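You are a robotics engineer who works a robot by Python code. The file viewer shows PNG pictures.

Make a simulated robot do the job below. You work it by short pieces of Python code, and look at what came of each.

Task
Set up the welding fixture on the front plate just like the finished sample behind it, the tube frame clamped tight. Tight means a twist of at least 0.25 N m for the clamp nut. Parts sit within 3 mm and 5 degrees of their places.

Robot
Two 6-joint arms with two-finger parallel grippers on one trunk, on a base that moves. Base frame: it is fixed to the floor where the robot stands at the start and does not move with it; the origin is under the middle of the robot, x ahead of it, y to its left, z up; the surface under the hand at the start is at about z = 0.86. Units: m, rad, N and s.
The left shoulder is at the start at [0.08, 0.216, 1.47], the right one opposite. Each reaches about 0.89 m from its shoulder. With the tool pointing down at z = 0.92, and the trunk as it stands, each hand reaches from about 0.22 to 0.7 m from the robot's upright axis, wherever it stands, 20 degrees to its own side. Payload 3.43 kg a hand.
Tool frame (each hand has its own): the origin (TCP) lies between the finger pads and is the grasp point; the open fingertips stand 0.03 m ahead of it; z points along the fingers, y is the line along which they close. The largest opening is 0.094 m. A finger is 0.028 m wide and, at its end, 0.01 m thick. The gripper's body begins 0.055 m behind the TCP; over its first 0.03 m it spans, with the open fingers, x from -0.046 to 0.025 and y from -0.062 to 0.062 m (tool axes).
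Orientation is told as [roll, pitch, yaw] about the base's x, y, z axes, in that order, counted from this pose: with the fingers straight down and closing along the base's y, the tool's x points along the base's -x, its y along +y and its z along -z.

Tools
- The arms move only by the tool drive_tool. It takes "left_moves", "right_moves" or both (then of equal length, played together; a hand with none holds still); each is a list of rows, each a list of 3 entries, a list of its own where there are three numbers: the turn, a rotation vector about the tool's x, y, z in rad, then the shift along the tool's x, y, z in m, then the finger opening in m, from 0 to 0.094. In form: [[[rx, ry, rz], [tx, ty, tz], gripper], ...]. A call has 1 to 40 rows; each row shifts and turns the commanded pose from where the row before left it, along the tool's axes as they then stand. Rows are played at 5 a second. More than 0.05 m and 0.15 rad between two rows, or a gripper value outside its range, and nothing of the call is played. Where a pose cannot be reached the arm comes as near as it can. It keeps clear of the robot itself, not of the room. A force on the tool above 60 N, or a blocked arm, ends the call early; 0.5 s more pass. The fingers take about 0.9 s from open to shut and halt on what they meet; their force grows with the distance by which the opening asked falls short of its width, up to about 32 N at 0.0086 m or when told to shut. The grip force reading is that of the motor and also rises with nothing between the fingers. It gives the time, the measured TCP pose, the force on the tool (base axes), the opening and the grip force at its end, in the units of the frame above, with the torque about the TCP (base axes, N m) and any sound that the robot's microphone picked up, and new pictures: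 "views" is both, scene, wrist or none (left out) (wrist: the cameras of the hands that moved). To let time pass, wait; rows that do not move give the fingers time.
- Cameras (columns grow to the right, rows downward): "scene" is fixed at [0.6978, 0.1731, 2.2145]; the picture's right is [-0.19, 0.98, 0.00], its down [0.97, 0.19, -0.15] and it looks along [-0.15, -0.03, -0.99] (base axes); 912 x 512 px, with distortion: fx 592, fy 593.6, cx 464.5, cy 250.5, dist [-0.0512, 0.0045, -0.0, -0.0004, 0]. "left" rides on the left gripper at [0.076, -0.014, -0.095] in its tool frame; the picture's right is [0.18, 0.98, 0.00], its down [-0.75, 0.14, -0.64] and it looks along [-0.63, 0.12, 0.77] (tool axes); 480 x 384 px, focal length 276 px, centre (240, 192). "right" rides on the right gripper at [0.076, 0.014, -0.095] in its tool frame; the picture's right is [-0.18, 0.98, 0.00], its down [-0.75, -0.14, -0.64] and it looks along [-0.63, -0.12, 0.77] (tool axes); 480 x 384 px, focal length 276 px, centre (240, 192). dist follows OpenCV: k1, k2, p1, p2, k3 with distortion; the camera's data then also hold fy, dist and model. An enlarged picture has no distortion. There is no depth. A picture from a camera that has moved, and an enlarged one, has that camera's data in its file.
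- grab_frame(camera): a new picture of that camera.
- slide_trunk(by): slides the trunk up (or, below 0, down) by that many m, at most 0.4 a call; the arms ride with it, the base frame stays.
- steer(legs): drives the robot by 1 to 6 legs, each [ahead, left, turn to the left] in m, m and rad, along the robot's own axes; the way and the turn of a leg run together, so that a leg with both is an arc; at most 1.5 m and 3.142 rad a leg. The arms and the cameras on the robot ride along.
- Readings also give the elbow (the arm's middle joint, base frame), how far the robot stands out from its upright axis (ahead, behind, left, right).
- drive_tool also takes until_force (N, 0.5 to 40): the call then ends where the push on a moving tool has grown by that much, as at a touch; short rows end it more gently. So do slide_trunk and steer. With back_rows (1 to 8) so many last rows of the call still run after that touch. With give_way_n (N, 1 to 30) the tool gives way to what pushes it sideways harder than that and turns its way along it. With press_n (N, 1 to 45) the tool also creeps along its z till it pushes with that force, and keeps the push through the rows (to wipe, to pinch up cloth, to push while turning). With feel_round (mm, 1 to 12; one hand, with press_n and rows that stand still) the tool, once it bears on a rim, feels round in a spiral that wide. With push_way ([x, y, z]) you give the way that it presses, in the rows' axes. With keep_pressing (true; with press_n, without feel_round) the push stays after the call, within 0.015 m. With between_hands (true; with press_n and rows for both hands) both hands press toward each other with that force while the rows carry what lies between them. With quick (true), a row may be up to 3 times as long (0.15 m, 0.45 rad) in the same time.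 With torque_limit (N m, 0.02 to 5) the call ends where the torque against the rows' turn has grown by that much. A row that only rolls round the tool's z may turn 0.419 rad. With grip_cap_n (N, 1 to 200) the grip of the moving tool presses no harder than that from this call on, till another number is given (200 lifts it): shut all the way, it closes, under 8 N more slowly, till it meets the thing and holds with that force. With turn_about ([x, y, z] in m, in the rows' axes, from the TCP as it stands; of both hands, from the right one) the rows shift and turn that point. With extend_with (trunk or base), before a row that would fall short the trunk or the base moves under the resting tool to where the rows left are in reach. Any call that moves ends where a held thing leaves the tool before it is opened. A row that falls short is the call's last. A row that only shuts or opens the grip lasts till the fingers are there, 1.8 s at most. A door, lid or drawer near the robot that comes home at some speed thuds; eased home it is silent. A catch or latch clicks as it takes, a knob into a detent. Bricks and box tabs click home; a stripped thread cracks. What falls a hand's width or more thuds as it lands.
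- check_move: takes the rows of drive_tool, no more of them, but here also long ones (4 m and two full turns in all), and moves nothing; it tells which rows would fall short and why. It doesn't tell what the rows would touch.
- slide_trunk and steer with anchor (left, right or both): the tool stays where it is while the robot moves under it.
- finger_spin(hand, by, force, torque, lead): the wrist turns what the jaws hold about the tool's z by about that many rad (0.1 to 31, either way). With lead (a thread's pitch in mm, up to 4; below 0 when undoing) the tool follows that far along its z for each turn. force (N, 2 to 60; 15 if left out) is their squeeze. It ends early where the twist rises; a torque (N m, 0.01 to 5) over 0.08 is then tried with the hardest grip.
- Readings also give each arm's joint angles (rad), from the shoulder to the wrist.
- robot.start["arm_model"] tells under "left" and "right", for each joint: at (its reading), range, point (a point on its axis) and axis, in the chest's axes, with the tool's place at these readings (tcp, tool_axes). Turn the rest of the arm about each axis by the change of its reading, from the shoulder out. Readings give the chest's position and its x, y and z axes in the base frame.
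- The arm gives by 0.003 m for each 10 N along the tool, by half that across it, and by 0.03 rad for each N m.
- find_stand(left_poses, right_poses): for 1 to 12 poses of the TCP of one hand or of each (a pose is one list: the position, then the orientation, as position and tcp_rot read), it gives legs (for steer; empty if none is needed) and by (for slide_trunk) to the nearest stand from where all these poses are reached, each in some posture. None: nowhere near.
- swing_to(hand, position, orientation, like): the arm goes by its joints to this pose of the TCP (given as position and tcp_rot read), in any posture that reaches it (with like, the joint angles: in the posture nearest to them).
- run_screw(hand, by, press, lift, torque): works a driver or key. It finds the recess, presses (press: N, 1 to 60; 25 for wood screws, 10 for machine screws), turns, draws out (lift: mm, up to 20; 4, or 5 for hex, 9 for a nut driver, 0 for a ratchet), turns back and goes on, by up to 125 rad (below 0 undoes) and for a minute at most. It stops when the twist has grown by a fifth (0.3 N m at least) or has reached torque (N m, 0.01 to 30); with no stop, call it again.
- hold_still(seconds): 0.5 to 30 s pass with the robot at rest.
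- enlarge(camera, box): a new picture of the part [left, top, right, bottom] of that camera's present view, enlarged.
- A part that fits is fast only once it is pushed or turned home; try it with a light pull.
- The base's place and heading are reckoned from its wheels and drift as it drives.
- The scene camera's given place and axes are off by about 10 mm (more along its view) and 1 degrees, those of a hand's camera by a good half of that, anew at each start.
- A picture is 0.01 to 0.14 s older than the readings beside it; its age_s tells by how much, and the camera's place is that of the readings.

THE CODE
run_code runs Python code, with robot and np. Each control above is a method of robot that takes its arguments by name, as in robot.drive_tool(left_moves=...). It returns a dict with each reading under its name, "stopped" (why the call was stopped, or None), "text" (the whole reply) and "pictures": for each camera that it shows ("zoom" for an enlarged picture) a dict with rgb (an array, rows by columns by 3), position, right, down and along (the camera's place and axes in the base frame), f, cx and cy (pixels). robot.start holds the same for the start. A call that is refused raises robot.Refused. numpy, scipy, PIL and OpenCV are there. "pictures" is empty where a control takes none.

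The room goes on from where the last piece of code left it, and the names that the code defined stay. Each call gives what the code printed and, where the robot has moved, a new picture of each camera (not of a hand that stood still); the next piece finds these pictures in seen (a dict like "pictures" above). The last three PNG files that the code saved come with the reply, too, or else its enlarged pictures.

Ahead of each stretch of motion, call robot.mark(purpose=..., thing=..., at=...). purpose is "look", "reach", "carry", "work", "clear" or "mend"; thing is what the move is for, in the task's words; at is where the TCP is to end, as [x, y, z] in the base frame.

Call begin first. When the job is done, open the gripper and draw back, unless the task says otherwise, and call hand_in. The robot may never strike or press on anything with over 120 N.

Request:
begin()

```text
The code runs in /workdir/runs/start0.
clock: 0.0
left_position: [0.5517, 0.2101, 1.0003]
left_tcp_rot: [0.001, -0.001, 0.0]
left_force: [-0.8, -0.6, 0.1]
left_wrist_torque: [-0.01, -0.01, 0.02]
left_width: 0.094
left_grasp_force: 0.1
left_joint angles: [-0.012, 0.349, 0.0, 1.536, 0.0, -1.885, 0.012]
left_elbow: [0.2417, 0.2162, 1.1452]
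right_position: [0.5032, -0.6679, 0.9991]
right_tcp_rot: [0.001, 0.001, -0.001]
right_force: [0.1, 0.4, -0.7]
right_wrist_torque: [0.04, 0.0, -0.03]
right_width: 0.0941
right_grasp_force: 0.1
right_joint angles: [0.819, 0.906, 0.0, 0.562, 0.0, -1.468, -0.819]
right_elbow: [0.2912, -0.4419, 1.2762]
trunk travel left (down, up): [-0.801, 0.039]
robot x, y, heading: [0.0025, 0.0019, -0.001]
stands out: [0.599, 0.332, 0.304, 0.731]
chest position: [-0.0003, -0.0008, 1.4695]
chest axes: [[1.0, 0.0, -0.0003], [0.0, 1.0, 0.0001], [0.0003, -0.0001, 1.0]]
at 0 s; pictures: scene, right, left
```

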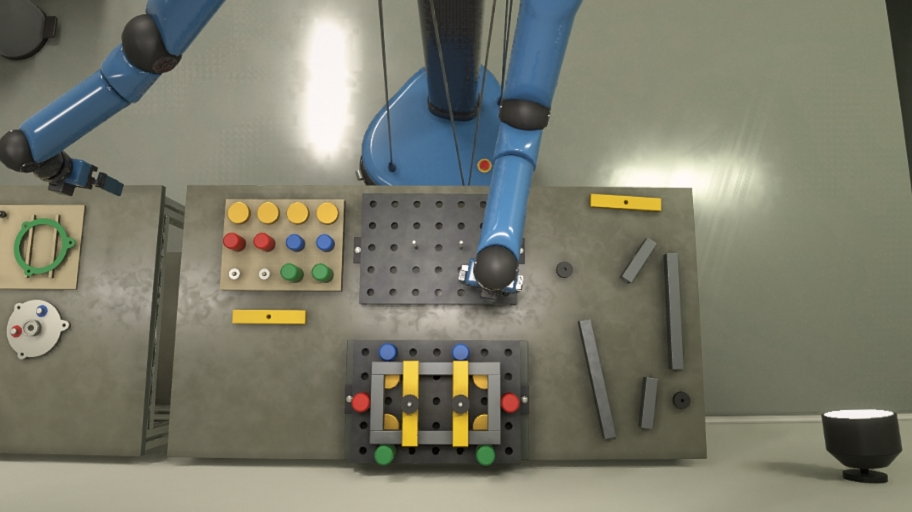

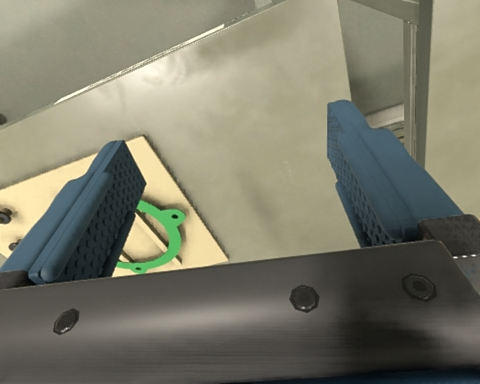

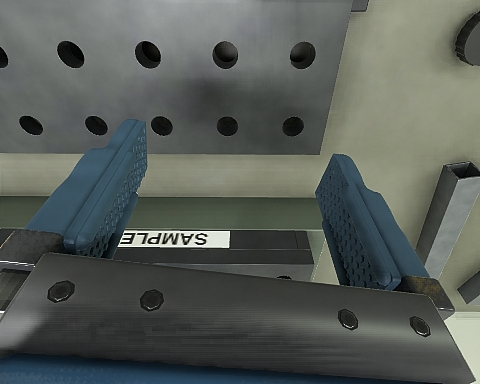

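```python
from PIL import Image
import cv2, json
print(robot.start.keys())
print({k:v for k,v in robot.start['pictures']['scene'].items() if k!='rgb'})
print({k:v for k,v in robot.start['pictures']['left'].items() if k!='rgb'})
print(robot.start['arm_model'])
Z={}
for n,b in dict(sample=[340,330,540,480],tray=[210,185,360,335],tubes=[545,185,715,450]).items():
    r=robot.enlarge(camera='scene',box=b)
    Z[n]=r['pictures']['zoom']
    print(n,Z[n]['rgb'].shape,{k:v for k,v in Z[n].items() if k!='rgb'})
```

```text
dict_keys(['stopped', 'text', 'clock', 'left_position', 'left_tcp_rot', 'left_force', 'left_wrist_torque', 'left_width', 'left_grasp_force', 'left_joint angles', 'left_elbow', 'right_position', 'right_tcp_rot', 'right_force', 'right_wrist_torque', 'right_width', 'right_grasp_force', 'right_joint angles', 'right_elbow', 'trunk travel left (down, up)', 'robot x, y, heading', 'stands out', 'chest position', 'chest axes', 'pictures', 'arm_model'])
{'position': array([0.6978, 0.1731, 2.2145]), 'right': array([-0.1907,  0.9816,  0.    ]), 'down': array([ 0.9705,  0.1885, -0.1504]), 'along': array([-0.1477, -0.0287, -0.9886]), 'f': 592.0, 'cx': 464.5, 'cy': 250.5, 'fy': 593.6, 'dist': array([-0.0512,  0.0045, -0.    , -0.0004,  0.    ]), 'model': 'radial', 'age_s': 0.044}
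{'position': array([0.4754, 0.1949, 1.0931]), 'right': array([-1.831e-01,  9.831e-01,  6.000e-04]), 'down': array([0.7536, 0.14  , 0.6423]), 'along': array([ 0.6314,  0.1181, -0.7665]), 'f': 276.4, 'cx': 240.0, 'cy': 192.0, 'age_s': 0.046}
{'left': {'at': [-0.01187, 0.34976, 0.0, 1.53589, 0.0, -1.88583, 0.01187], 'range': [[-1.8675, 1.8675], [-1.15192, 2.16421], [0.0, 0.0], [0.03491, 2.56563], [-2.86234, 2.86234], [-2.00713, 2.00713], [-3.00197, 3.00197]], 'point': [[0.0796, 0.2158, 0.1021], [0.0796, 0.2158, 0.0002], [0.1169, 0.2153, -0.1019], [0.2387, 0.2139, -0.3276], [0.3468, 0.2126, -0.3312], [0.552, 0.2101, -0.2643], [0.5521, 0.2101, -0.3343]], 'axis': [[-0.0003, 0.0001, 1.0], [-0.0119, -0.9999, 0.0001], [0.0, 0.0, 0.0], [-0.0119, -0.9999, 0.0001], [-0.9507, 0.0113, -0.31], [-0.0119, -0.9999, 0.0001], [-0.0002, 0.0001, 1.0]], 'slides': [False, False, False, False, False, False, False], 'tcp': [0.5521, 0.2101, -0.4693], 'tool_axes': [[-1.0, 0.0, -0.0002], [0.0, 1.0, -0.0001], [0.0002, -0.0001, -1.0]]}, 'right': {'at': [0.81891, 0.90513, 0.0, 0.56269, -0.0007, -1.46765, -0.81856], 'range': [[-1.8675, 1.8675], [-1.15192, 2.16421], [0.0, 0.0], [0.03491, 2.56563], [-2.86234, 2.86234], [-2.00713, 2.00713], [-3.00197, 3.00197]], 'point': [[0.0796, -0.2155, 0.1021], [0.0796, -0.2155, 0.0003], [0.138, -0.2779, -0.0669], [0.29, -0.4404, -0.1944], [0.3565, -0.5114, -0.2416], [0.5032, -0.6683, -0.2637], [0.5032, -0.6684, -0.3337]], 'axis': [[0.0003, -0.0001, -1.0], [-0.7304, -0.6831, -0.0001], [0.0, 0.0, 0.0], [-0.7304, -0.6831, -0.0001], [0.6795, -0.7265, -0.1024], [-0.7303, -0.6831, 0.0006], [-0.0001, -0.0008, -1.0]], 'slides': [False, False, False, False, False, False, False], 'tcp': [0.5032, -0.6685, -0.4687], 'tool_axes': [[-1.0, 0.0002, 0.0001], [0.0002, 1.0, -0.0008], [-0.0001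, -0.0008, -1.0]]}}
sample (514, 912, 3) {'position': array([0.6978, 0.1731, 2.2145]), 'right': array([-0.1907,  0.9816,  0.    ]), 'down': array([ 0.9705,  0.1885, -0.1504]), 'along': array([-0.1477, -0.0287, -0.9886]), 'f': 2004.3, 'cx': 539.7, 'cy': -268.9, 'age_s': 0.044}
tray (514, 912, 3) {'position': array([0.6978, 0.1731, 2.2145]), 'right': array([-0.1907,  0.9816,  0.    ]), 'down': array([ 0.9705,  0.1885, -0.1504]), 'along': array([-0.1477, -0.0287, -0.9886]), 'f': 2013.4, 'cx': 1071.0, 'cy': 224.3, 'age_s': 0.044}
tubes (514, 912, 3) {'position': array([0.6978, 0.1731, 2.2145]), 'right': array([-0.1907,  0.9816,  0.    ]), 'down': array([ 0.9705,  0.1885, -0.1504]), 'along': array([-0.1477, -0.0287, -0.9886]), 'f': 1134.9, 'cx': 134.6, 'cy': 126.4, 'age_s': 0.044}
at 0 s; pictures: 002_zoom.png, 003_zoom.png, 004_zoom.png
```

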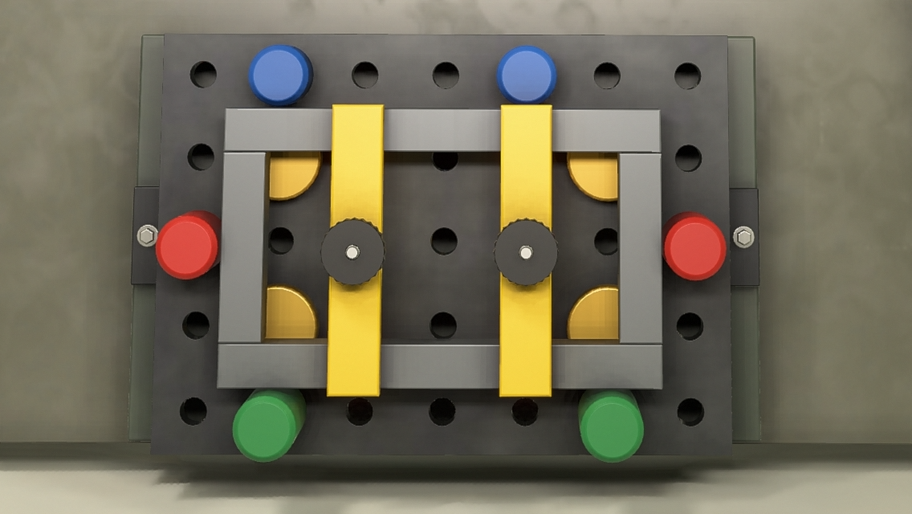

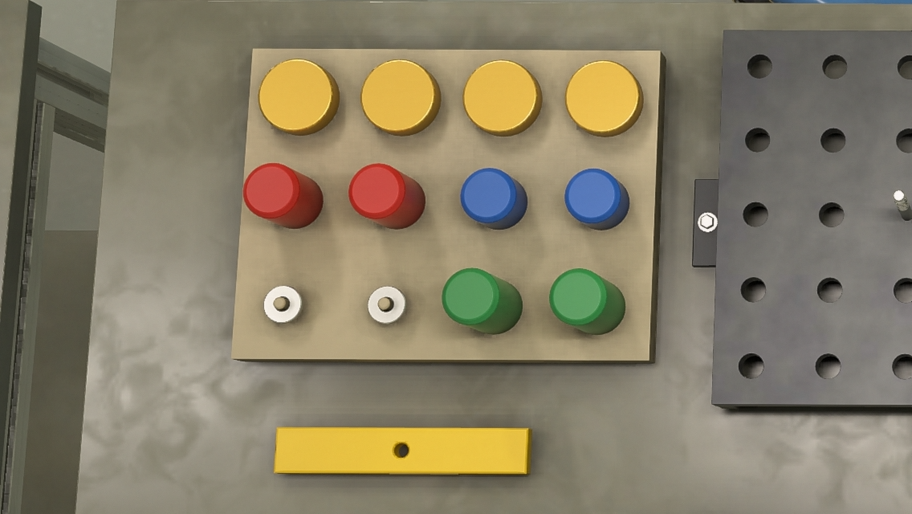

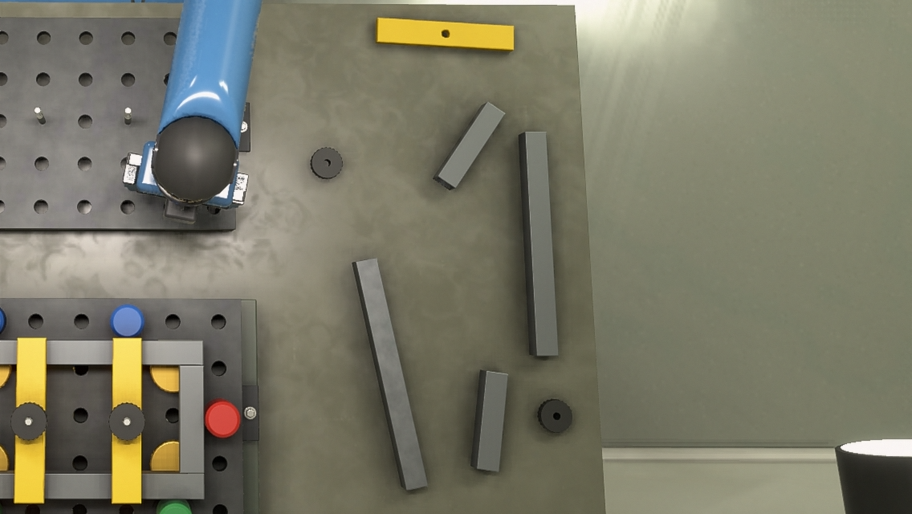

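```python
for n,b in dict(plate=[345,185,535,310],tray2=[215,230,345,300],s1=[345,340,445,470]).items():
    r=robot.enlarge(camera='scene',box=b)
    Z[n]=r['pictures']['zoom']
    print(n,Z[n]['rgb'].shape,{k:v for k,v in Z[n].items() if k in('f','cx','cy')})
```

```text
plate (514, 912, 3) {'f': 2434.2, 'cx': 557.1, 'cy': 269.1}
tray2 (514, 912, 3) {'f': 4088.9, 'cx': 1739.0, 'cy': 156.0}
s1 (514, 912, 3) {'f': 2312.6, 'cx': 729.5, 'cy': -349.2}
at 0 s; pictures: 005_zoom.png, 006_zoom.png, 007_zoom.png
```

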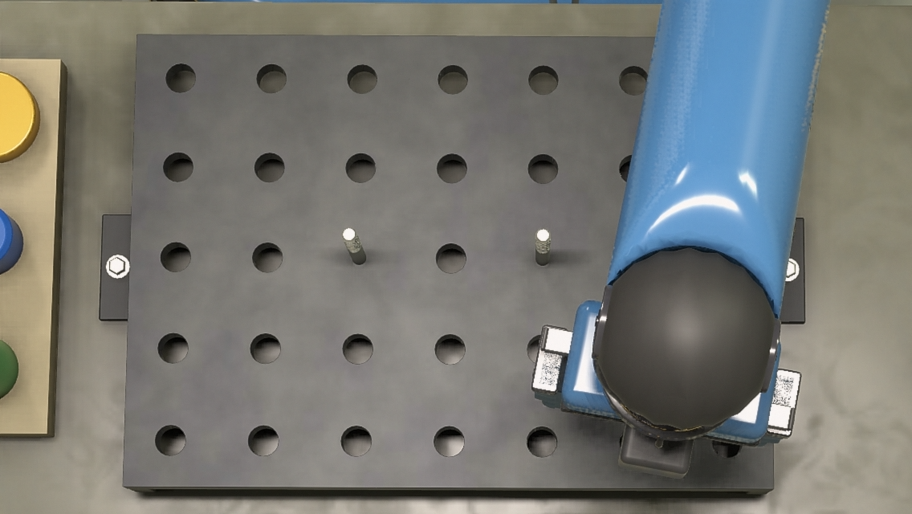

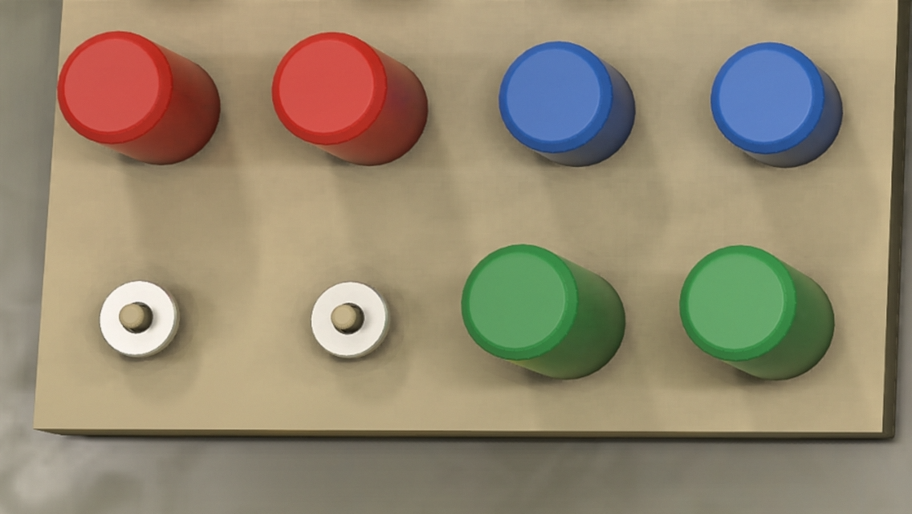

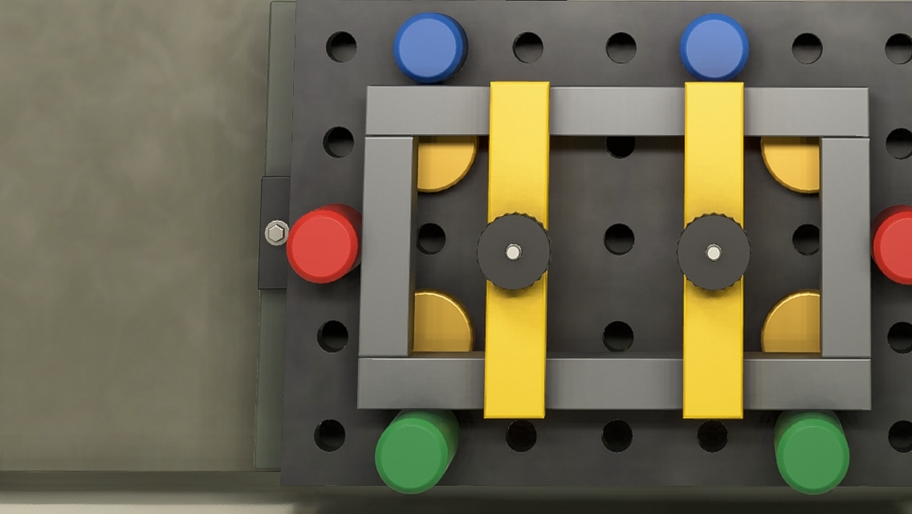

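```python
def ray(c,u,v):
    if 'dist' in c and c.get('dist') is not None:
        K=np.array([[c['f'],0,c['cx']],[0,c.get('fy',c['f']),c['cy']],[0,0,1]])
        p=cv2.undistortPoints(np.array([[[u,v]]],float),K,np.array(c['dist']))[0,0]
    else: p=((u-c['cx'])/c['f'],(v-c['cy'])/c['f'])
    d=np.array(c['right'])*p[0]+np.array(c['down'])*p[1]+np.array(c['along'])
    return d/np.linalg.norm(d)
def unp(c,u,v,z):
    d=ray(c,u,v);o=np.array(c['position']);return o+d*(z-o[2])/d[2]
def proj(c,P):
    q=np.array(P,float)-np.array(c['position'])
    x=q@c['right']/(q@c['along']);y=q@c['down']/(q@c['along'])
    if 'dist' in c and c.get('dist') is not None:
        k1,k2,p1,p2,k3=c['dist'];r2=x*x+y*y;s=1+k1*r2+k2*r2*r2+k3*r2**3
        x,y=x*s+2*p1*x*y+p2*(r2+2*x*x),y*s+p1*(r2+2*y*y)+2*p2*x*y
    return np.array([c['cx']+c['f']*x,c['cy']+c.get('fy',c['f'])*y]).T
np.set_printoptions(precision=4,suppress=True,linewidth=150)
for u,v in [(181,78),(543,80),(171,440),(542,441),(451,258)]:
    print(unp(Z['plate'],u,v,0.86))
L0=robot.start['pictures']['left']
for u,v in [(70,54),(148,54),(225,54),(302,55),(31,125),(96,125),(162,126),(227,126),(293,126)]:
    print(unp(L0,u,v,0.86))
for n,(c,b) in dict(l1=('left',[0,0,480,270]),s2=('scene',[385,375,485,431]),s3=('scene',[545,245,700,415])).items():
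    r=robot.enlarge(camera=c,box=b)
    Z[n]=r['pictures']['zoom']
    print(n,Z[n]['rgb'].shape,{k:v for k,v in Z[n].items() if k in('f','cx','cy')})
```

```text
[ 0.4282 -0.0975  0.86  ]
[0.39   0.1051 0.86  ]
[ 0.6309 -0.0589  0.86  ]
[0.5921 0.144  0.86  ]
[0.5006 0.0739 0.86  ]
[0.5542 0.0756 0.86  ]
[0.5432 0.1351 0.86  ]
[0.5322 0.1938 0.86  ]
[0.522  0.2528 0.86  ]
[0.6237 0.0284 0.86  ]
[0.6129 0.0867 0.86  ]
[0.6029 0.1461 0.86  ]
[0.592  0.2046 0.86  ]
[0.5809 0.2641 0.86  ]
l1 (384, 480, 3) {'f': 276.4, 'cx': 240.0, 'cy': 192.0}
s2 (514, 912, 3) {'f': 5369.7, 'cx': 724.5, 'cy': -1128.6}
s3 (514, 912, 3) {'f': 1772.1, 'cx': -21.6, 'cy': 16.5}
at 0 s; pictures: 008_zoom.png, 009_zoom.png, 010_zoom.png
```

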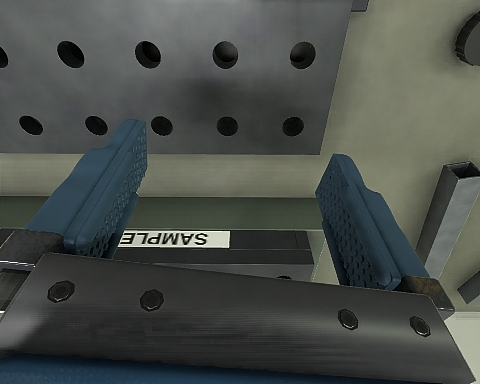

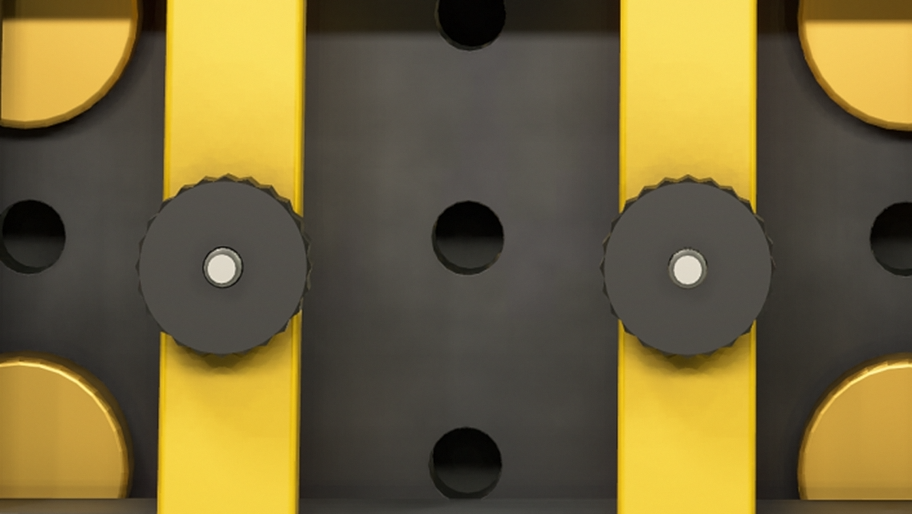

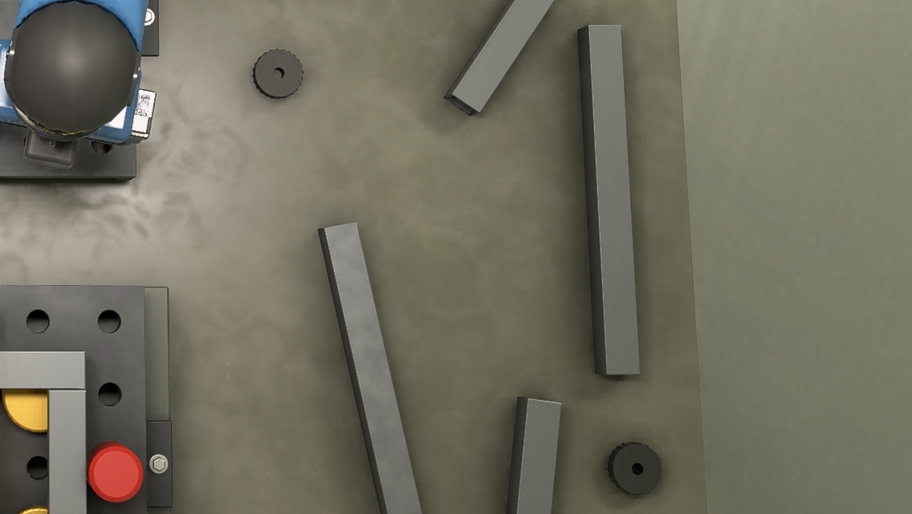

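```python
S0=robot.start['pictures']['scene']
for n,(c,b) in dict(base=('scene',[340,40,540,200]),under=('scene',[110,170,260,470]),r1=('right',[300,0,480,170])).items():
    r=robot.enlarge(camera=c,box=b)
    Z[n]=r['pictures']['zoom']
th=0.188
def ab(P): 
    P=np.array(P);return np.array([P[0]*np.cos(th)+P[1]*np.sin(th),-P[0]*np.sin(th)+P[1]*np.cos(th),P[2]])
for n,(u,v,z) in dict(plate=(438,245,.9),tabFL=(692,188,.86),tabFR=(188,186,.86),tabBL=(706,458,.86),y0=(238,212,.9),y3=(327,213,.9),w0=(234,274,.89),strapR=(269,317,.87),strapL=(626,202,.87),nut1=(564,269,.87),nut2=(681,400,.87),long1=(597,379,.885),long2=(674,311,.885),short1=(639,260,.885),short2=(650,403,.885),samp=(436,401,.94),baseR=(362,150,.2)).items():
    P=unp(S0,u,v,z);print(n,P,ab(P))
```

```text
plate [0.5005 0.074  0.9   ] [ 0.5055 -0.0208  0.9   ]
tabFL [0.2456 0.6352 0.86  ] [0.36   0.5781 0.86  ]
tabFR [ 0.4689 -0.5418  0.86  ] [ 0.3593 -0.6199  0.86  ]
tabBL [0.8509 0.7515 0.86  ] [0.9763 0.5792 0.86  ]
y0 [ 0.513  -0.3901  0.9   ] [ 0.431  -0.4791  0.9   ]
y3 [ 0.4766 -0.1884  0.9   ] [ 0.433  -0.2741  0.9   ]
w0 [ 0.6523 -0.3679  0.89  ] [ 0.572  -0.4833  0.89  ]
strapR [ 0.7313 -0.2728  0.87  ] [ 0.6674 -0.4047  0.87  ]
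strapL [0.3127 0.4827 0.87  ] [0.3974 0.4158 0.87  ]
nut1 [0.4954 0.3659 0.87  ] [0.5551 0.2669 0.87  ]
nut2 [0.7355 0.6734 0.87  ] [0.8484 0.5241 0.87  ]
long1 [0.7246 0.4767 0.885 ] [0.8009 0.3328 0.885 ]
long2 [0.5441 0.6241 0.885 ] [0.6512 0.5114 0.885 ]
short1 [0.4448 0.5287 0.885 ] [0.5358 0.4363 0.885 ]
short2 [0.7541 0.6007 0.885 ] [0.8531 0.4492 0.885 ]
samp [0.8323 0.1382 0.94  ] [ 0.8435 -0.0198  0.94  ]
baseR [ 0.1134 -0.3104  0.2   ] [ 0.0534 -0.3261  0.2   ]
at 0 s; pictures: 011_zoom.png, 012_zoom.png, 013_zoom.png
```

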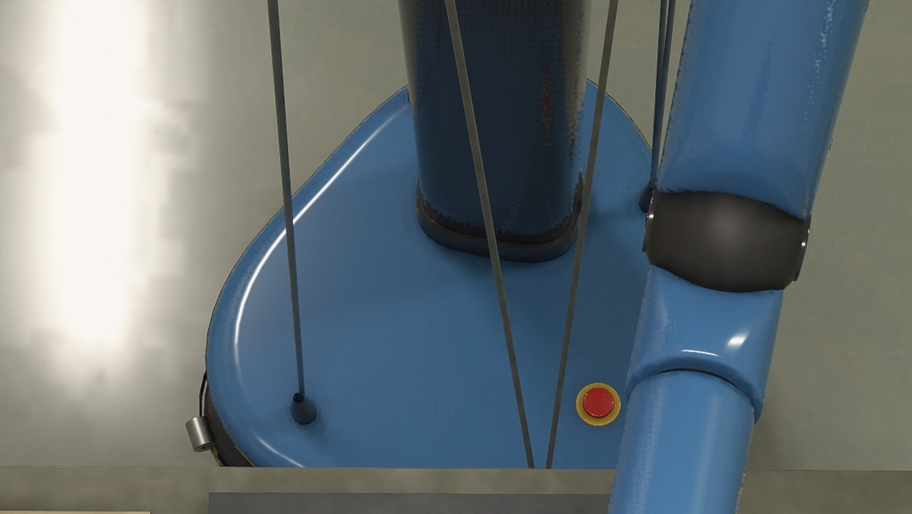

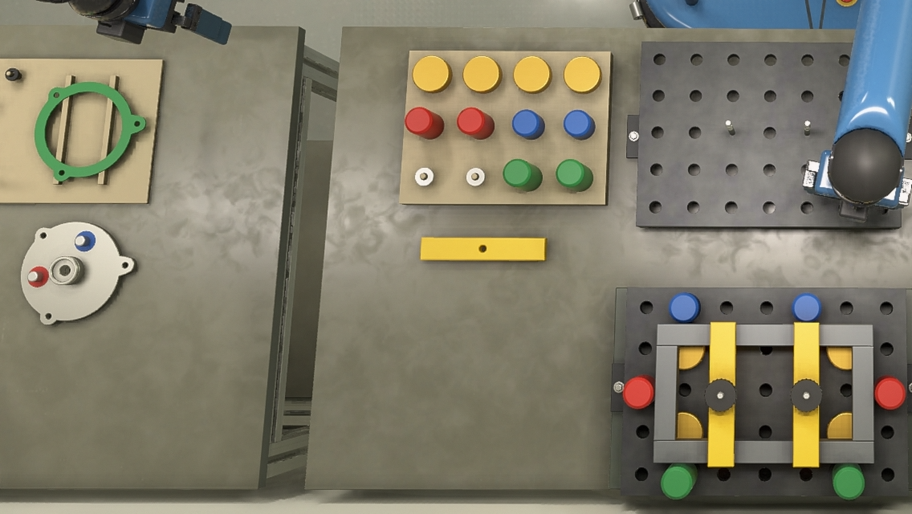

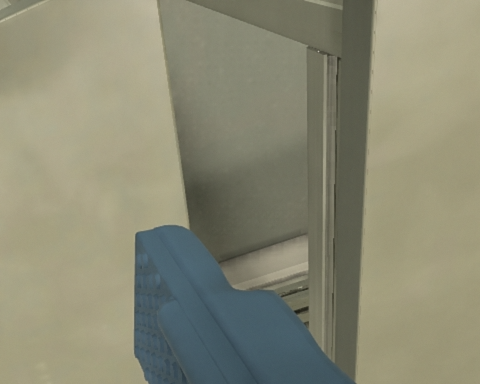

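```python
from scipy.spatial.transform import Rotation as Rot, Slerp
from scipy.optimize import least_squares
from scipy import ndimage as ndi
R0=np.diag([-1.,1,-1])
def R_of(rpy): return Rot.from_euler('xyz',rpy).as_matrix()@R0
def rpy_of(R): return Rot.from_matrix(R@R0).as_euler('xyz')
def projN(c,P):
    q=np.asarray(P,float)-np.array(c['position'])
    w=q@np.array(c['along']);x=q@np.array(c['right'])/w;y=q@np.array(c['down'])/w
    if c.get('dist') is not None:
        k1,k2,p1,p2,k3=c['dist'];r2=x*x+y*y;s=1+k1*r2+k2*r2*r2+k3*r2**3
        x,y=x*s+2*p1*x*y+p2*(r2+2*x*x),y*s+p1*(r2+2*y*y)+2*p2*x*y
    return np.stack([c['cx']+c['f']*x,c['cy']+c.get('fy',c['f'])*y],-1)
def samp(c,P,blur=0.7):
    key='_g%.1f'%blur
    if key not in c: c[key]=ndi.gaussian_filter(c['rgb'].astype(float),(blur,blur,0))
    uv=projN(c,P)
    return np.stack([ndi.map_coordinates(c[key][...,k],[uv[...,1],uv[...,0]],order=1,mode='nearest') for k in range(3)],-1)
def fitcirc(c,P,r,search=0.003,fixr=False,arc=None,pol=0,it=2,n=72,tol=0.0003,chan=None):
    P=np.array(P,float)
    for k in range(it):
        an=np.linspace(0,2*np.pi,n,endpoint=False) if arc is None else np.linspace(arc[0],arc[1],n)
        s=search if k==0 else min(search,0.0012)
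        rr=np.arange(max(r-s,0.0005),r+s,0.00005)
        D=np.stack([np.cos(an),np.sin(an),0*an],-1)
        I=samp(c,P+D[:,None,:]*rr[None,:,None])
        if chan is not None: I=chan(I)[...,None]
        G=ndi.gaussian_filter1d(I,3,axis=1,order=1)
        g=np.linalg.norm(G,axis=-1) if pol==0 else pol*G.mean(-1)
        j=g.argmax(1);pts=(P+D*rr[j][:,None])[:,:2]
        ok=(j>1)&(j<len(rr)-2);pts=pts[ok]
        if len(pts)<8: return P,r,0
        best=None;rng=np.random.default_rng(0)
        for t in range(150):
            q=pts[rng.choice(len(pts),3,replace=False)]
            try: sol=np.linalg.solve(np.c_[2*q,np.ones(3)],(q**2).sum(1))
            except: continue
            cc=sol[:2];ra=np.sqrt(max(sol[2]+cc@cc,0))
            if abs(ra-r)>(0.0006 if fixr else s): continue
            inl=np.abs(np.linalg.norm(pts-cc,axis=1)-ra)<tol
            if best is None or inl.sum()>best[0].sum(): best=(inl,cc,ra)
        if best is None: return P,r,0
        inl,cc,ra=best
        if fixr: cc=least_squares(lambda x:(np.linalg.norm(pts[inl]-x,axis=1)-r)*1e3,cc).x
        else:
            x=least_squares(lambda x:(np.linalg.norm(pts[inl]-x[:2],axis=1)-x[2])*1e3,[*cc,ra]).x;cc=x[:2];r=x[2]
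        P=np.array([*cc,P[2]])
    return P,r,inl.sum()/n
def zoom(cam,box): return robot.enlarge(camera=cam,box=[int(round(b)) for b in box])['pictures']['zoom']
def nrm(c,P):
    q=np.asarray(P,float)-np.array(c['position']);w=q@np.array(c['along'])
    return np.array([q@np.array(c['right'])/w,q@np.array(c['down'])/w])
def grid(pl,i,j,dz=0):
    x,y,z,t=pl;a=(i-2)*.05;b=(j-3)*.05
    return np.array([x+a*np.cos(t)-b*np.sin(t),y+a*np.sin(t)+b*np.cos(t),z+dz])
pl0=[0.5005,0.074,0.9,0.188]
SOBS=[]
for i in range(5):
    for j in range(7):
        if (i,j) in[(2,2),(2,4),(3,4),(4,5),(4,6)] or (j>=5): continue
        P,r,q=fitcirc(Z['plate'],grid(pl0,i,j),0.008)
        print(i,j,(P-grid(pl0,i,j))[:2]*1e3,round(r*1e3,2),round(q,2))
        if q>.6: SOBS.append((i,j,nrm(Z['plate'],P)))
```

```text
0 0 [ 0.5758 -0.212 ] 6.3 0.43
0 1 [ 1.5954 -1.3768] 6.43 0.42
0 2 [ 0.6257 -0.1301] 6.71 0.44
0 3 [1.0053 1.3553] 6.19 0.4
0 4 [ 0.5523 -1.2993] 7.02 0.46
1 0 [0.3333 0.0478] 4.49 0.43
1 1 [-0.7104  0.8287] 5.27 0.47
1 2 [-0.7004 -0.0574] 5.52 0.5
1 3 [-0.1423 -0.6015] 4.97 0.4
1 4 [ 0.1212 -0.103 ] 4.55 0.38
2 0 [6.0596 2.129 ] 8.29 1.0
2 1 [0.0603 0.0789] 4.46 0.61
2 3 [-0.4388  0.7172] 5.21 0.5
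3 0 [-1.8751  1.3872] 7.91 0.47
3 1 [0.4455 0.4609] 6.05 0.49
3 2 [-0.0955 -2.901 ] 7.3 0.46
3 3 [0.461 0.523] 5.81 0.43
4 0 [-1.375   1.1656] 7.25 0.5
4 1 [-1.0739 -0.0621] 7.0 0.51
4 2 [-2.709  -0.9439] 8.41 0.47
4 3 [-2.3265  1.0764] 6.54 0.47
4 4 [ 0.6737 -1.1638] 6.42 0.44
at 0 s; pictures: none, as the robot has not moved
```

```python
def circ3(P,r,n=48):
    an=np.linspace(0,2*np.pi,n);return np.array(P)+r*np.stack([np.cos(an),np.sin(an),0*an],-1)
def overlay(c,polys,name,k=1,col=(255,0,255)):
    im=cv2.resize(np.ascontiguousarray(c['rgb']),None,fx=k,fy=k,interpolation=cv2.INTER_CUBIC)
    for p in polys:
        uv=(projN(c,p)+0.5)*k-0.5
        cv2.polylines(im,[np.round(uv*16).astype(np.int32)],False,col,1,cv2.LINE_AA,4)
    Image.fromarray(im).save(name)
overlay(Z['plate'],[circ3(grid(pl0,i,j),.008) for i in range(5) for j in range(7)],'o.png')
print(Z['plate'].keys(), Z['plate']['rgb'].dtype)
```

```text
dict_keys(['position', 'right', 'down', 'along', 'f', 'cx', 'cy', 'age_s', 'rgb', '_g0.7']) uint8
at 0 s; pictures: o.png
```

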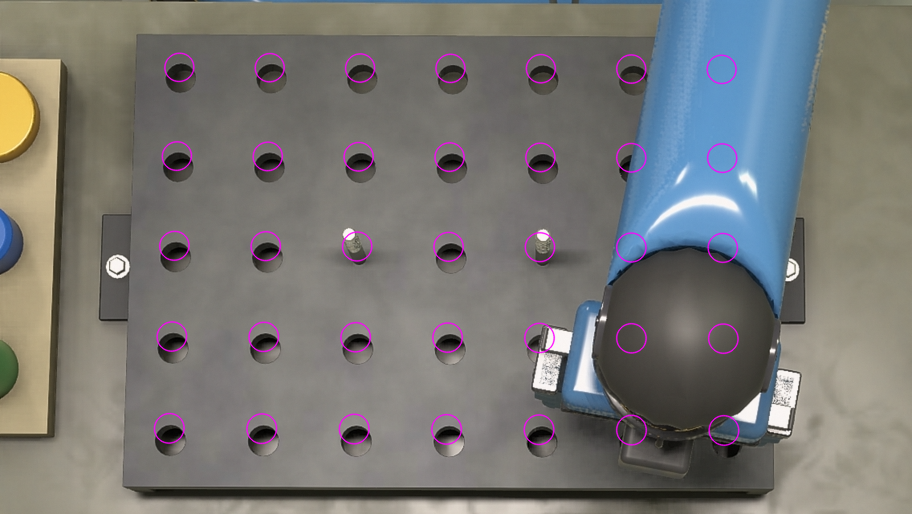

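```python
pl0=[*unp(Z['plate'],451,258,.9),0.188]
SOBS=[]
for i in range(5):
    for j in range(5):
        if (i,j) in[(2,2),(2,4),(3,4)]: continue
        P,r,q=fitcirc(Z['plate'],grid(pl0,i,j),0.0083,search=0.0015)
        print(i,j,(P-grid(pl0,i,j))[:2]*1e3,round(r*1e3,2),round(q,2))
        if q>.6: SOBS.append((i,j,nrm(Z['plate'],P)))
def fitgrid(c,obs,pl):
    f=lambda x:np.concatenate([(nrm(c,grid(x,i,j))-o)*1000 for i,j,o in obs])
    s=least_squares(f,pl);return s.x,np.sqrt((s.fun**2).mean())
print(fitgrid(Z['plate'],SOBS,pl0))
sh={(0,0):(204,74),(0,2):(365,75),(0,3):(446,75),(0,5):(607,76),(0,6):(688,76),(1,0):(201,157),(1,6):(688,158),(2,3):(444,241),(3,0):(196,325),(3,3):(443,325),(3,6):(690,326),(4,0):(193,411),(4,3):(442,412),(4,6):(691,412)}
SS=[]
for (i,j),(u,v) in sh.items():
    P0=unp(Z['sample'],u,v,.94);P,r,q=fitcirc(Z['sample'],P0,0.0083,search=.0015)
    print(i,j,round(r*1e3,2),round(q,2));SS.append((i,j,nrm(Z['sample'],P)))
pls,e=fitgrid(Z['sample'],SS,[.83,.138,.94,.188]);print(pls,e,ab(pls[:3]))
```

```text
0 0 [-0.0054 -0.6592] 8.27 0.99
0 1 [ 0.028  -0.4893] 8.28 1.0
0 2 [ 0.108  -0.3761] 8.26 1.0
0 3 [ 0.1314 -0.2849] 8.28 1.0
0 4 [ 0.271  -0.1964] 8.27 1.0
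1 0 [ 0.0631 -0.7497] 8.24 1.0
1 1 [ 0.0469 -0.533 ] 8.27 1.0
1 2 [ 0.1109 -0.3926] 8.29 1.0
1 3 [ 0.1478 -0.2368] 8.29 1.0
1 4 [ 0.1981 -0.149 ] 8.31 1.0
2 0 [ 0.154  -0.6636] 8.33 1.0
2 1 [ 0.2021 -0.4618] 8.36 0.99
2 3 [ 0.2733 -0.1302] 8.41 1.0
3 0 [ 0.2261 -0.9201] 8.22 0.9
3 1 [ 0.3201 -0.4843] 8.38 0.88
3 2 [ 0.3596 -0.2703] 8.4 0.86
3 3 [ 0.3474 -0.0845] 8.43 0.82
4 0 [ 0.3673 -0.9269] 8.23 0.92
4 1 [ 0.2681 -0.7084] 8.19 0.89
4 2 [ 0.2658 -0.4824] 8.24 0.85
4 3 [ 0.2652 -0.3   ] 8.26 0.89
4 4 [0.3082 0.1223] 8.36 0.88
(array([0.5071, 0.0768, 0.9028, 0.1872]), np.float64(0.09107927607065215))
0 0 8.34 1.0
0 2 8.38 0.97
0 3 8.37 1.0
0 5 8.39 0.94
0 6 8.34 1.0
1 0 8.29 0.99
1 6 8.3 1.0
2 3 8.21 0.99
3 0 8.24 1.0
3 3 8.21 0.92
3 6 8.15 0.92
4 0 8.18 0.96
4 3 8.11 0.92
4 6 8.19 0.94
[0.8306 0.139  0.9567 0.189 ] 0.1124743552922272 [ 0.842  -0.0187  0.9567]
at 0 s; pictures: none, as the robot has not moved
```

```python
def camR(c):
    M=np.stack([c['right'],c['down'],c['along']],1);U,_,V=np.linalg.svd(M);return U@V
CAL={'left':np.zeros(6),'right':np.zeros(6),'scene':np.zeros(6)}
def corr(c,x):
    R=camR(c);d=dict(c);d['position']=np.array(c['position'])+R@x[:3];R=R@Rot.from_rotvec(x[3:6]).as_matrix()
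    d['right'],d['down'],d['along']=R.T;return d
def zoomat(cam,c,P,rad,k=None):
    # enlarged picture round 3D point P (c: corrected whole view)
    uv=projN(c,P);dist=np.linalg.norm(np.array(P)-c['position']);h=max(c['f']*rad/dist,32 if cam!='scene' else 43)
    H,W=c['rgb'].shape[:2];w=h*W/H
    b=[max(uv[0]-w,0),max(uv[1]-h,0),min(uv[0]+w,W),min(uv[1]+h,H)]
    return corr(zoom(cam,b),CAL[cam])
def geo(c): return {k:c[k] for k in('position','right','down','along','f','cx','cy')}
HOBS=[]  # (cam, raw geometry, epoch, i,j, normalised ray)
lh={(3,3):(70,54),(3,4):(148,54),(3,5):(225,54),(3,6):(302,55),(4,2):(31,125),(4,3):(96,125),(4,4):(162,126),(4,5):(227,126),(4,6):(293,126)}
o=[]
for (i,j),(u,v) in lh.items():
    P0=unp(L0,u,v,.899);z=zoomat('left',L0,P0,.014);P,r,q=fitcirc(z,P0,.00825,search=.0015)
    print(i,j,P,round(r*1e3,2),round(q,2))
    if q>.6:o.append((i,j,nrm(z,P)))
print(fitgrid(L0,o,pl0))
HOBS+=[('left',geo(L0),0,*x) for x in o]
# planar reach model
L1=np.hypot(.1591,.3278);L2=np.hypot(.3133,.0633)
def reach_ok(r,ztcp,zsh):
    dz=ztcp+.205-zsh;d=np.hypot(r,dz)
    if d>L1+L2-.006 or d<.28: return False
    up=np.arctan2(dz,r)-np.arccos((L1**2+d*d-L2**2)/(2*L1*d))
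    fo=np.arctan2(dz-L1*np.sin(up),r-L1*np.cos(up))
    return fo<np.radians(11.4)+.11
for zs in(1.505,1.47,1.42,1.37,1.32,1.27):
    print(zs,[(z,[round(x,2) for x in (lambda v:(v[0],v[-1]) if len(v) else ())([float(r) for r in np.arange(.1,.7,.005) if reach_ok(r,z,zs)])]) for z in(.89,.93,.97,1.0,1.03,1.06)])
Image.fromarray(z['rgb']).save('z.png')
```

```text
3 3 [0.5415 0.096  0.899 ] 8.18 1.0
3 4 [0.5326 0.1451 0.899 ] 8.24 1.0
3 5 [0.5236 0.1943 0.899 ] 8.31 1.0
3 6 [0.5146 0.2436 0.899 ] 8.3 1.0
4 2 [0.5994 0.0562 0.899 ] 8.13 1.0
4 3 [0.5906 0.1051 0.899 ] 8.15 1.0
4 4 [0.5818 0.1541 0.899 ] 8.17 1.0
4 5 [0.5729 0.2033 0.899 ] 8.19 1.0
4 6 [0.564  0.2527 0.899 ] 8.19 1.0
(array([0.4924, 0.087 , 0.8989, 0.1806]), np.float64(0.5670196882155918))
1.505 [(0.89, [0.1, 0.54]), (0.93, [0.1, 0.57]), (0.97, [0.1, 0.59]), (1.0, [0.1, 0.61]), (1.03, [0.1, 0.62]), (1.06, [0.15, 0.63])]
1.47 [(0.89, [0.1, 0.56]), (0.93, [0.1, 0.59]), (0.97, [0.1, 0.61]), (1.0, [0.1, 0.62]), (1.03, [0.46, 0.64]), (1.06, [0.51, 0.65])]
1.42 [(0.89, [0.1, 0.6]), (0.93, [0.1, 0.62]), (0.97, [0.14, 0.63]), (1.0, [0.5, 0.64]), (1.03, [0.54, 0.65]), (1.06, [0.57, 0.66])]
1.37 [(0.89, [0.1, 0.62]), (0.93, [0.46, 0.64]), (0.97, [0.53, 0.65]), (1.0, [0.56, 0.66]), (1.03, [0.59, 0.66]), (1.06, [0.61, 0.67])]
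1.32 [(0.89, [0.48, 0.64]), (0.93, [0.54, 0.65]), (0.97, [0.58, 0.66]), (1.0, [0.61, 0.67]), (1.03, [0.63, 0.67]), (1.06, [0.64, 0.68])]
1.27 [(0.89, [0.55, 0.66]), (0.93, [0.59, 0.66]), (0.97, [0.62, 0.67]), (1.0, [0.64, 0.67]), (1.03, [0.65, 0.68]), (1.06, [0.66, 0.68])]
at 0 s; pictures: z.png
```

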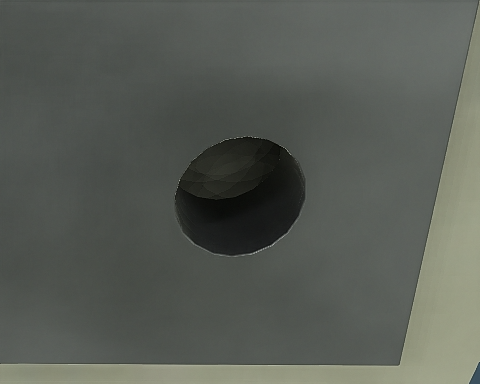

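```python
def sz(u,v,h=43):
    w=h*912/512;return zoom('scene',[u-w,v-h,u+w,v+h])
for n,(u,v,h) in dict(trayA=(283,230,43),trayB=(283,262,43),strapR=(269,317,43),strapL=(626,202,43),nut1=(564,269,43),nut2=(666,402,43),short1=(639,260,43),long1=(597,379,66),long2=(674,311,66),sampA=(436,378,43),sampB=(436,428,43),sampL=(385,402,70),sampR=(490,402,70)).items():
    Z[n]=sz(u,v,h)
for n in('sampA','sampB','nut2'): Image.fromarray(Z[n]['rgb']).save(n+'.png')
```

```text
at 0 s; pictures: sampA.png, sampB.png, nut2.png
```

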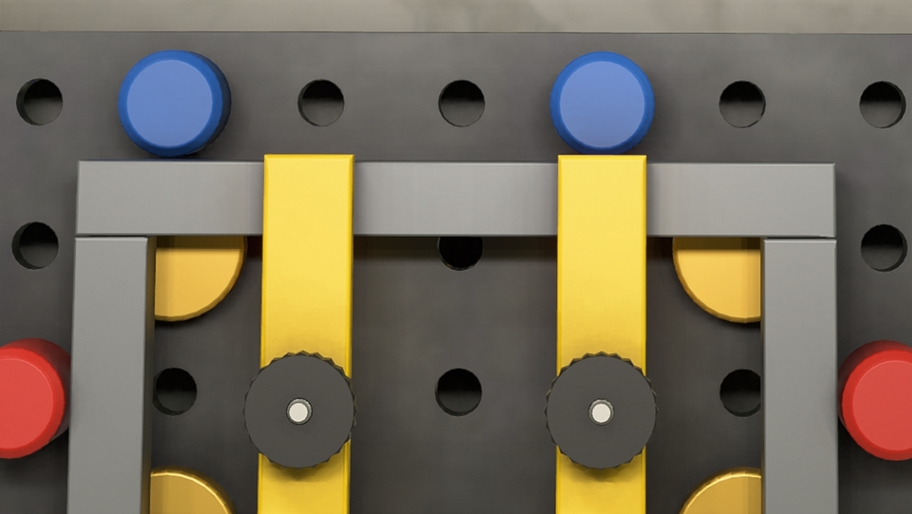

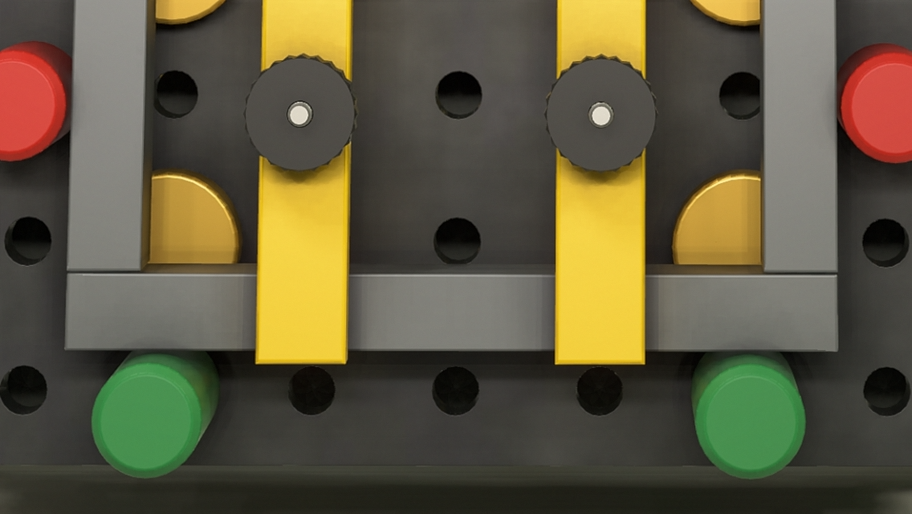

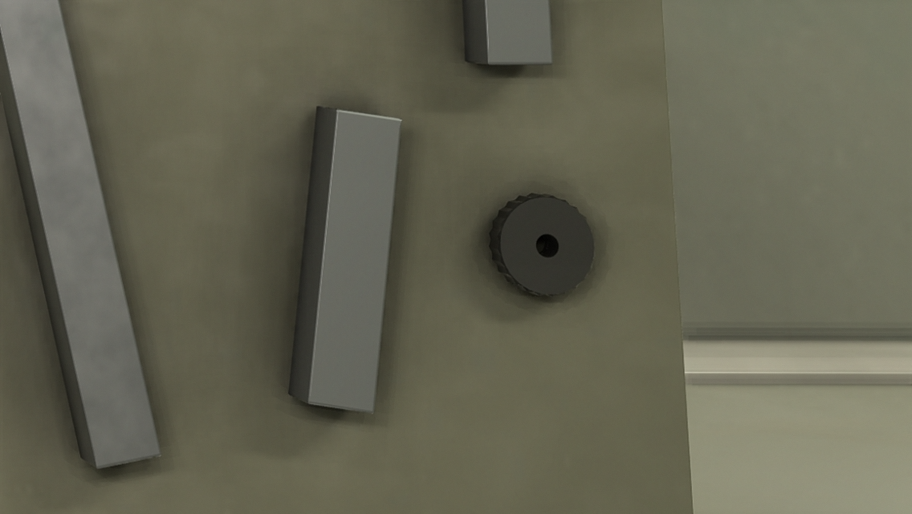

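```python
for zz in(.15,.3):
    print(zz,[unp(Z['base'],u,v,zz)[:2].round(3).tolist() for u,v in[(405,88),(290,200),(225,285),(205,360),(220,430),(255,465),(303,410),(598,402),(515,262),(590,80),(652,155),(650,198)]])
# places in table axes, from the scene, shifted so the plate agrees with the hand camera
off=ab([0.4924,0.087,0])[:2]-ab([0.5071,0.0768,0])[:2];print(off)
Rr=dict(y0=(.431,-.479),y3=(.433,-.274),w0=(.572,-.483),strapR=(.667,-.405),b01=(.412,-.12),g45=(.612,.08),r26=(.512,.13))
Ll=dict(strapL=(.397,.416),nut1=(.555,.267),nut2=(.848,.524),long1=(.801,.333),long2=(.651,.511),short1=(.536,.436),short2=(.853,.449),p=(.512,-.02),sh=(.512,-.14),st=(.512,.03),fr=(.445,-.02))
for a0,b0,h in[(.10,.15,-.188),(.12,.15,-.188),(.12,.12,-.188),(.14,.15,-.1),(.15,.15,0),(.12,.18,-.188)]:
    sh_=lambda s:np.array([a0+.08*np.cos(h)-s*.216*np.sin(h),b0+.08*np.sin(h)+s*.216*np.cos(h)])
    print((a0,b0,h),{k:round(float(np.linalg.norm(v+off-sh_(-1))),2) for k,v in Rr.items()},{k:round(float(np.linalg.norm(v+off-sh_(1))),2) for k,v in Ll.items()})
```

```text
0.15 [[-0.259, -0.166], [-0.099, -0.269], [0.015, -0.32], [0.106, -0.324], [0.183, -0.289], [0.216, -0.242], [0.143, -0.202], [0.07, 0.124], [-0.075, 0.0], [-0.309, 0.043], [-0.233, 0.131], [-0.181, 0.138]]
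0.3 [[-0.189, -0.142], [-0.041, -0.237], [0.065, -0.285], [0.149, -0.287], [0.221, -0.256], [0.251, -0.211], [0.183, -0.175], [0.115, 0.128], [-0.019, 0.013], [-0.236, 0.053], [-0.165, 0.134], [-0.117, 0.14]]
[-0.0125  0.0128]
(0.1, 0.15, -0.188) {'y0': 0.48, 'y3': 0.34, 'w0': 0.58, 'strapR': 0.6, 'b01': 0.26, 'g45': 0.49, 'r26': 0.42} {'strapL': 0.18, 'nut1': 0.33, 'nut2': 0.64, 'long1': 0.57, 'long2': 0.46, 'short1': 0.32, 'short2': 0.63, 'p': 0.45, 'sh': 0.55, 'st': 0.41, 'fr': 0.41}
(0.12, 0.15, -0.188) {'y0': 0.47, 'y3': 0.32, 'w0': 0.56, 'strapR': 0.59, 'b01': 0.24, 'g45': 0.47, 'r26': 0.41} {'strapL': 0.17, 'nut1': 0.31, 'nut2': 0.63, 'long1': 0.55, 'long2': 0.44, 'short1': 0.3, 'short2': 0.61, 'p': 0.44, 'sh': 0.54, 'st': 0.4, 'fr': 0.4}
(0.12, 0.12, -0.188) {'y0': 0.44, 'y3': 0.3, 'w0': 0.54, 'strapR': 0.57, 'b01': 0.24, 'g45': 0.48, 'r26': 0.42} {'strapL': 0.18, 'nut1': 0.31, 'nut2': 0.64, 'long1': 0.55, 'long2': 0.45, 'short1': 0.31, 'short2': 0.62, 'p': 0.42, 'sh': 0.52, 'st': 0.38, 'fr': 0.38}
(0.14, 0.15, -0.1) {'y0': 0.45, 'y3': 0.29, 'w0': 0.54, 'strapR': 0.56, 'b01': 0.2, 'g45': 0.43, 'r26': 0.37} {'strapL': 0.16, 'nut1': 0.31, 'nut2': 0.62, 'long1': 0.55, 'long2': 0.43, 'short1': 0.3, 'short2': 0.61, 'p': 0.45, 'sh': 0.55, 'st': 0.41, 'fr': 0.41}
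(0.15, 0.15, 0) {'y0': 0.44, 'y3': 0.27, 'w0': 0.52, 'strapR': 0.54, 'b01': 0.17, 'g45': 0.4, 'r26': 0.34} {'strapL': 0.17, 'nut1': 0.32, 'nut2': 0.63, 'long1': 0.56, 'long2': 0.44, 'short1': 0.3, 'short2': 0.62, 'p': 0.46, 'sh': 0.56, 'st': 0.42, 'fr': 0.42}
(0.12, 0.18, -0.188) {'y0': 0.49, 'y3': 0.34, 'w0': 0.58, 'strapR': 0.6, 'b01': 0.25, 'g45': 0.46, 'r26': 0.39} {'strapL': 0.15, 'nut1': 0.32, 'nut2': 0.62, 'long1': 0.55, 'long2': 0.43, 'short1': 0.29, 'short2': 0.61, 'p': 0.46, 'sh': 0.57, 'st': 0.42, 'fr': 0.43}
at 0 s; pictures: none, as the robot has not moved
```

```python
ST={}
def upd(r):
    for k,v in r.items():
        if k not in('pictures','text'): ST[k]=v
    return r
upd(robot.start)
robot.mark(purpose='reach',thing='fixture parts and front plate',at=[0.575,-0.512,1.0])
r=upd(robot.steer(legs=[[0.072,0.156,0.0]]))
print(r['text'])
```

```text
clock: 2.0
left_position: [0.6248, 0.369, 0.9978]
left_tcp_rot: [-0.002, 0.001, 0.003]
left_force: [0.2, 0.0, 0.0]
left_wrist_torque: [0.0, 0.01, -0.01]
left_width: 0.094
left_grasp_force: 0.0
left_joint angles: [-0.012, 0.351, 0.0, 1.534, 0.0, -1.885, 0.012]
left_elbow: [0.3096, 0.3734, 1.1426]
right_position: [0.5788, -0.5113, 1.0016]
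right_tcp_rot: [-0.002, 0.001, 0.004]
right_force: [-0.4, 0.2, -0.3]
right_wrist_torque: [-0.03, 0.01, 0.02]
right_width: 0.0941
right_grasp_force: 0.1
right_joint angles: [0.819, 0.904, 0.0, 0.564, 0.0, -1.468, -0.819]
right_elbow: [0.3661, -0.2824, 1.2756]
trunk travel left (down, up): [-0.801, 0.039]
robot x, y, heading: [0.074, 0.1609, -0.002]
stands out: [0.6, 0.4, 0.355, 0.729]
chest position: [0.0739, 0.1567, 1.4692]
chest axes: [[1.0, 0.0037, -0.0011], [-0.0037, 1.0, -0.0019], [0.0011, 0.0019, 1.0]]
at 2 s; pictures: scene, right, left
```

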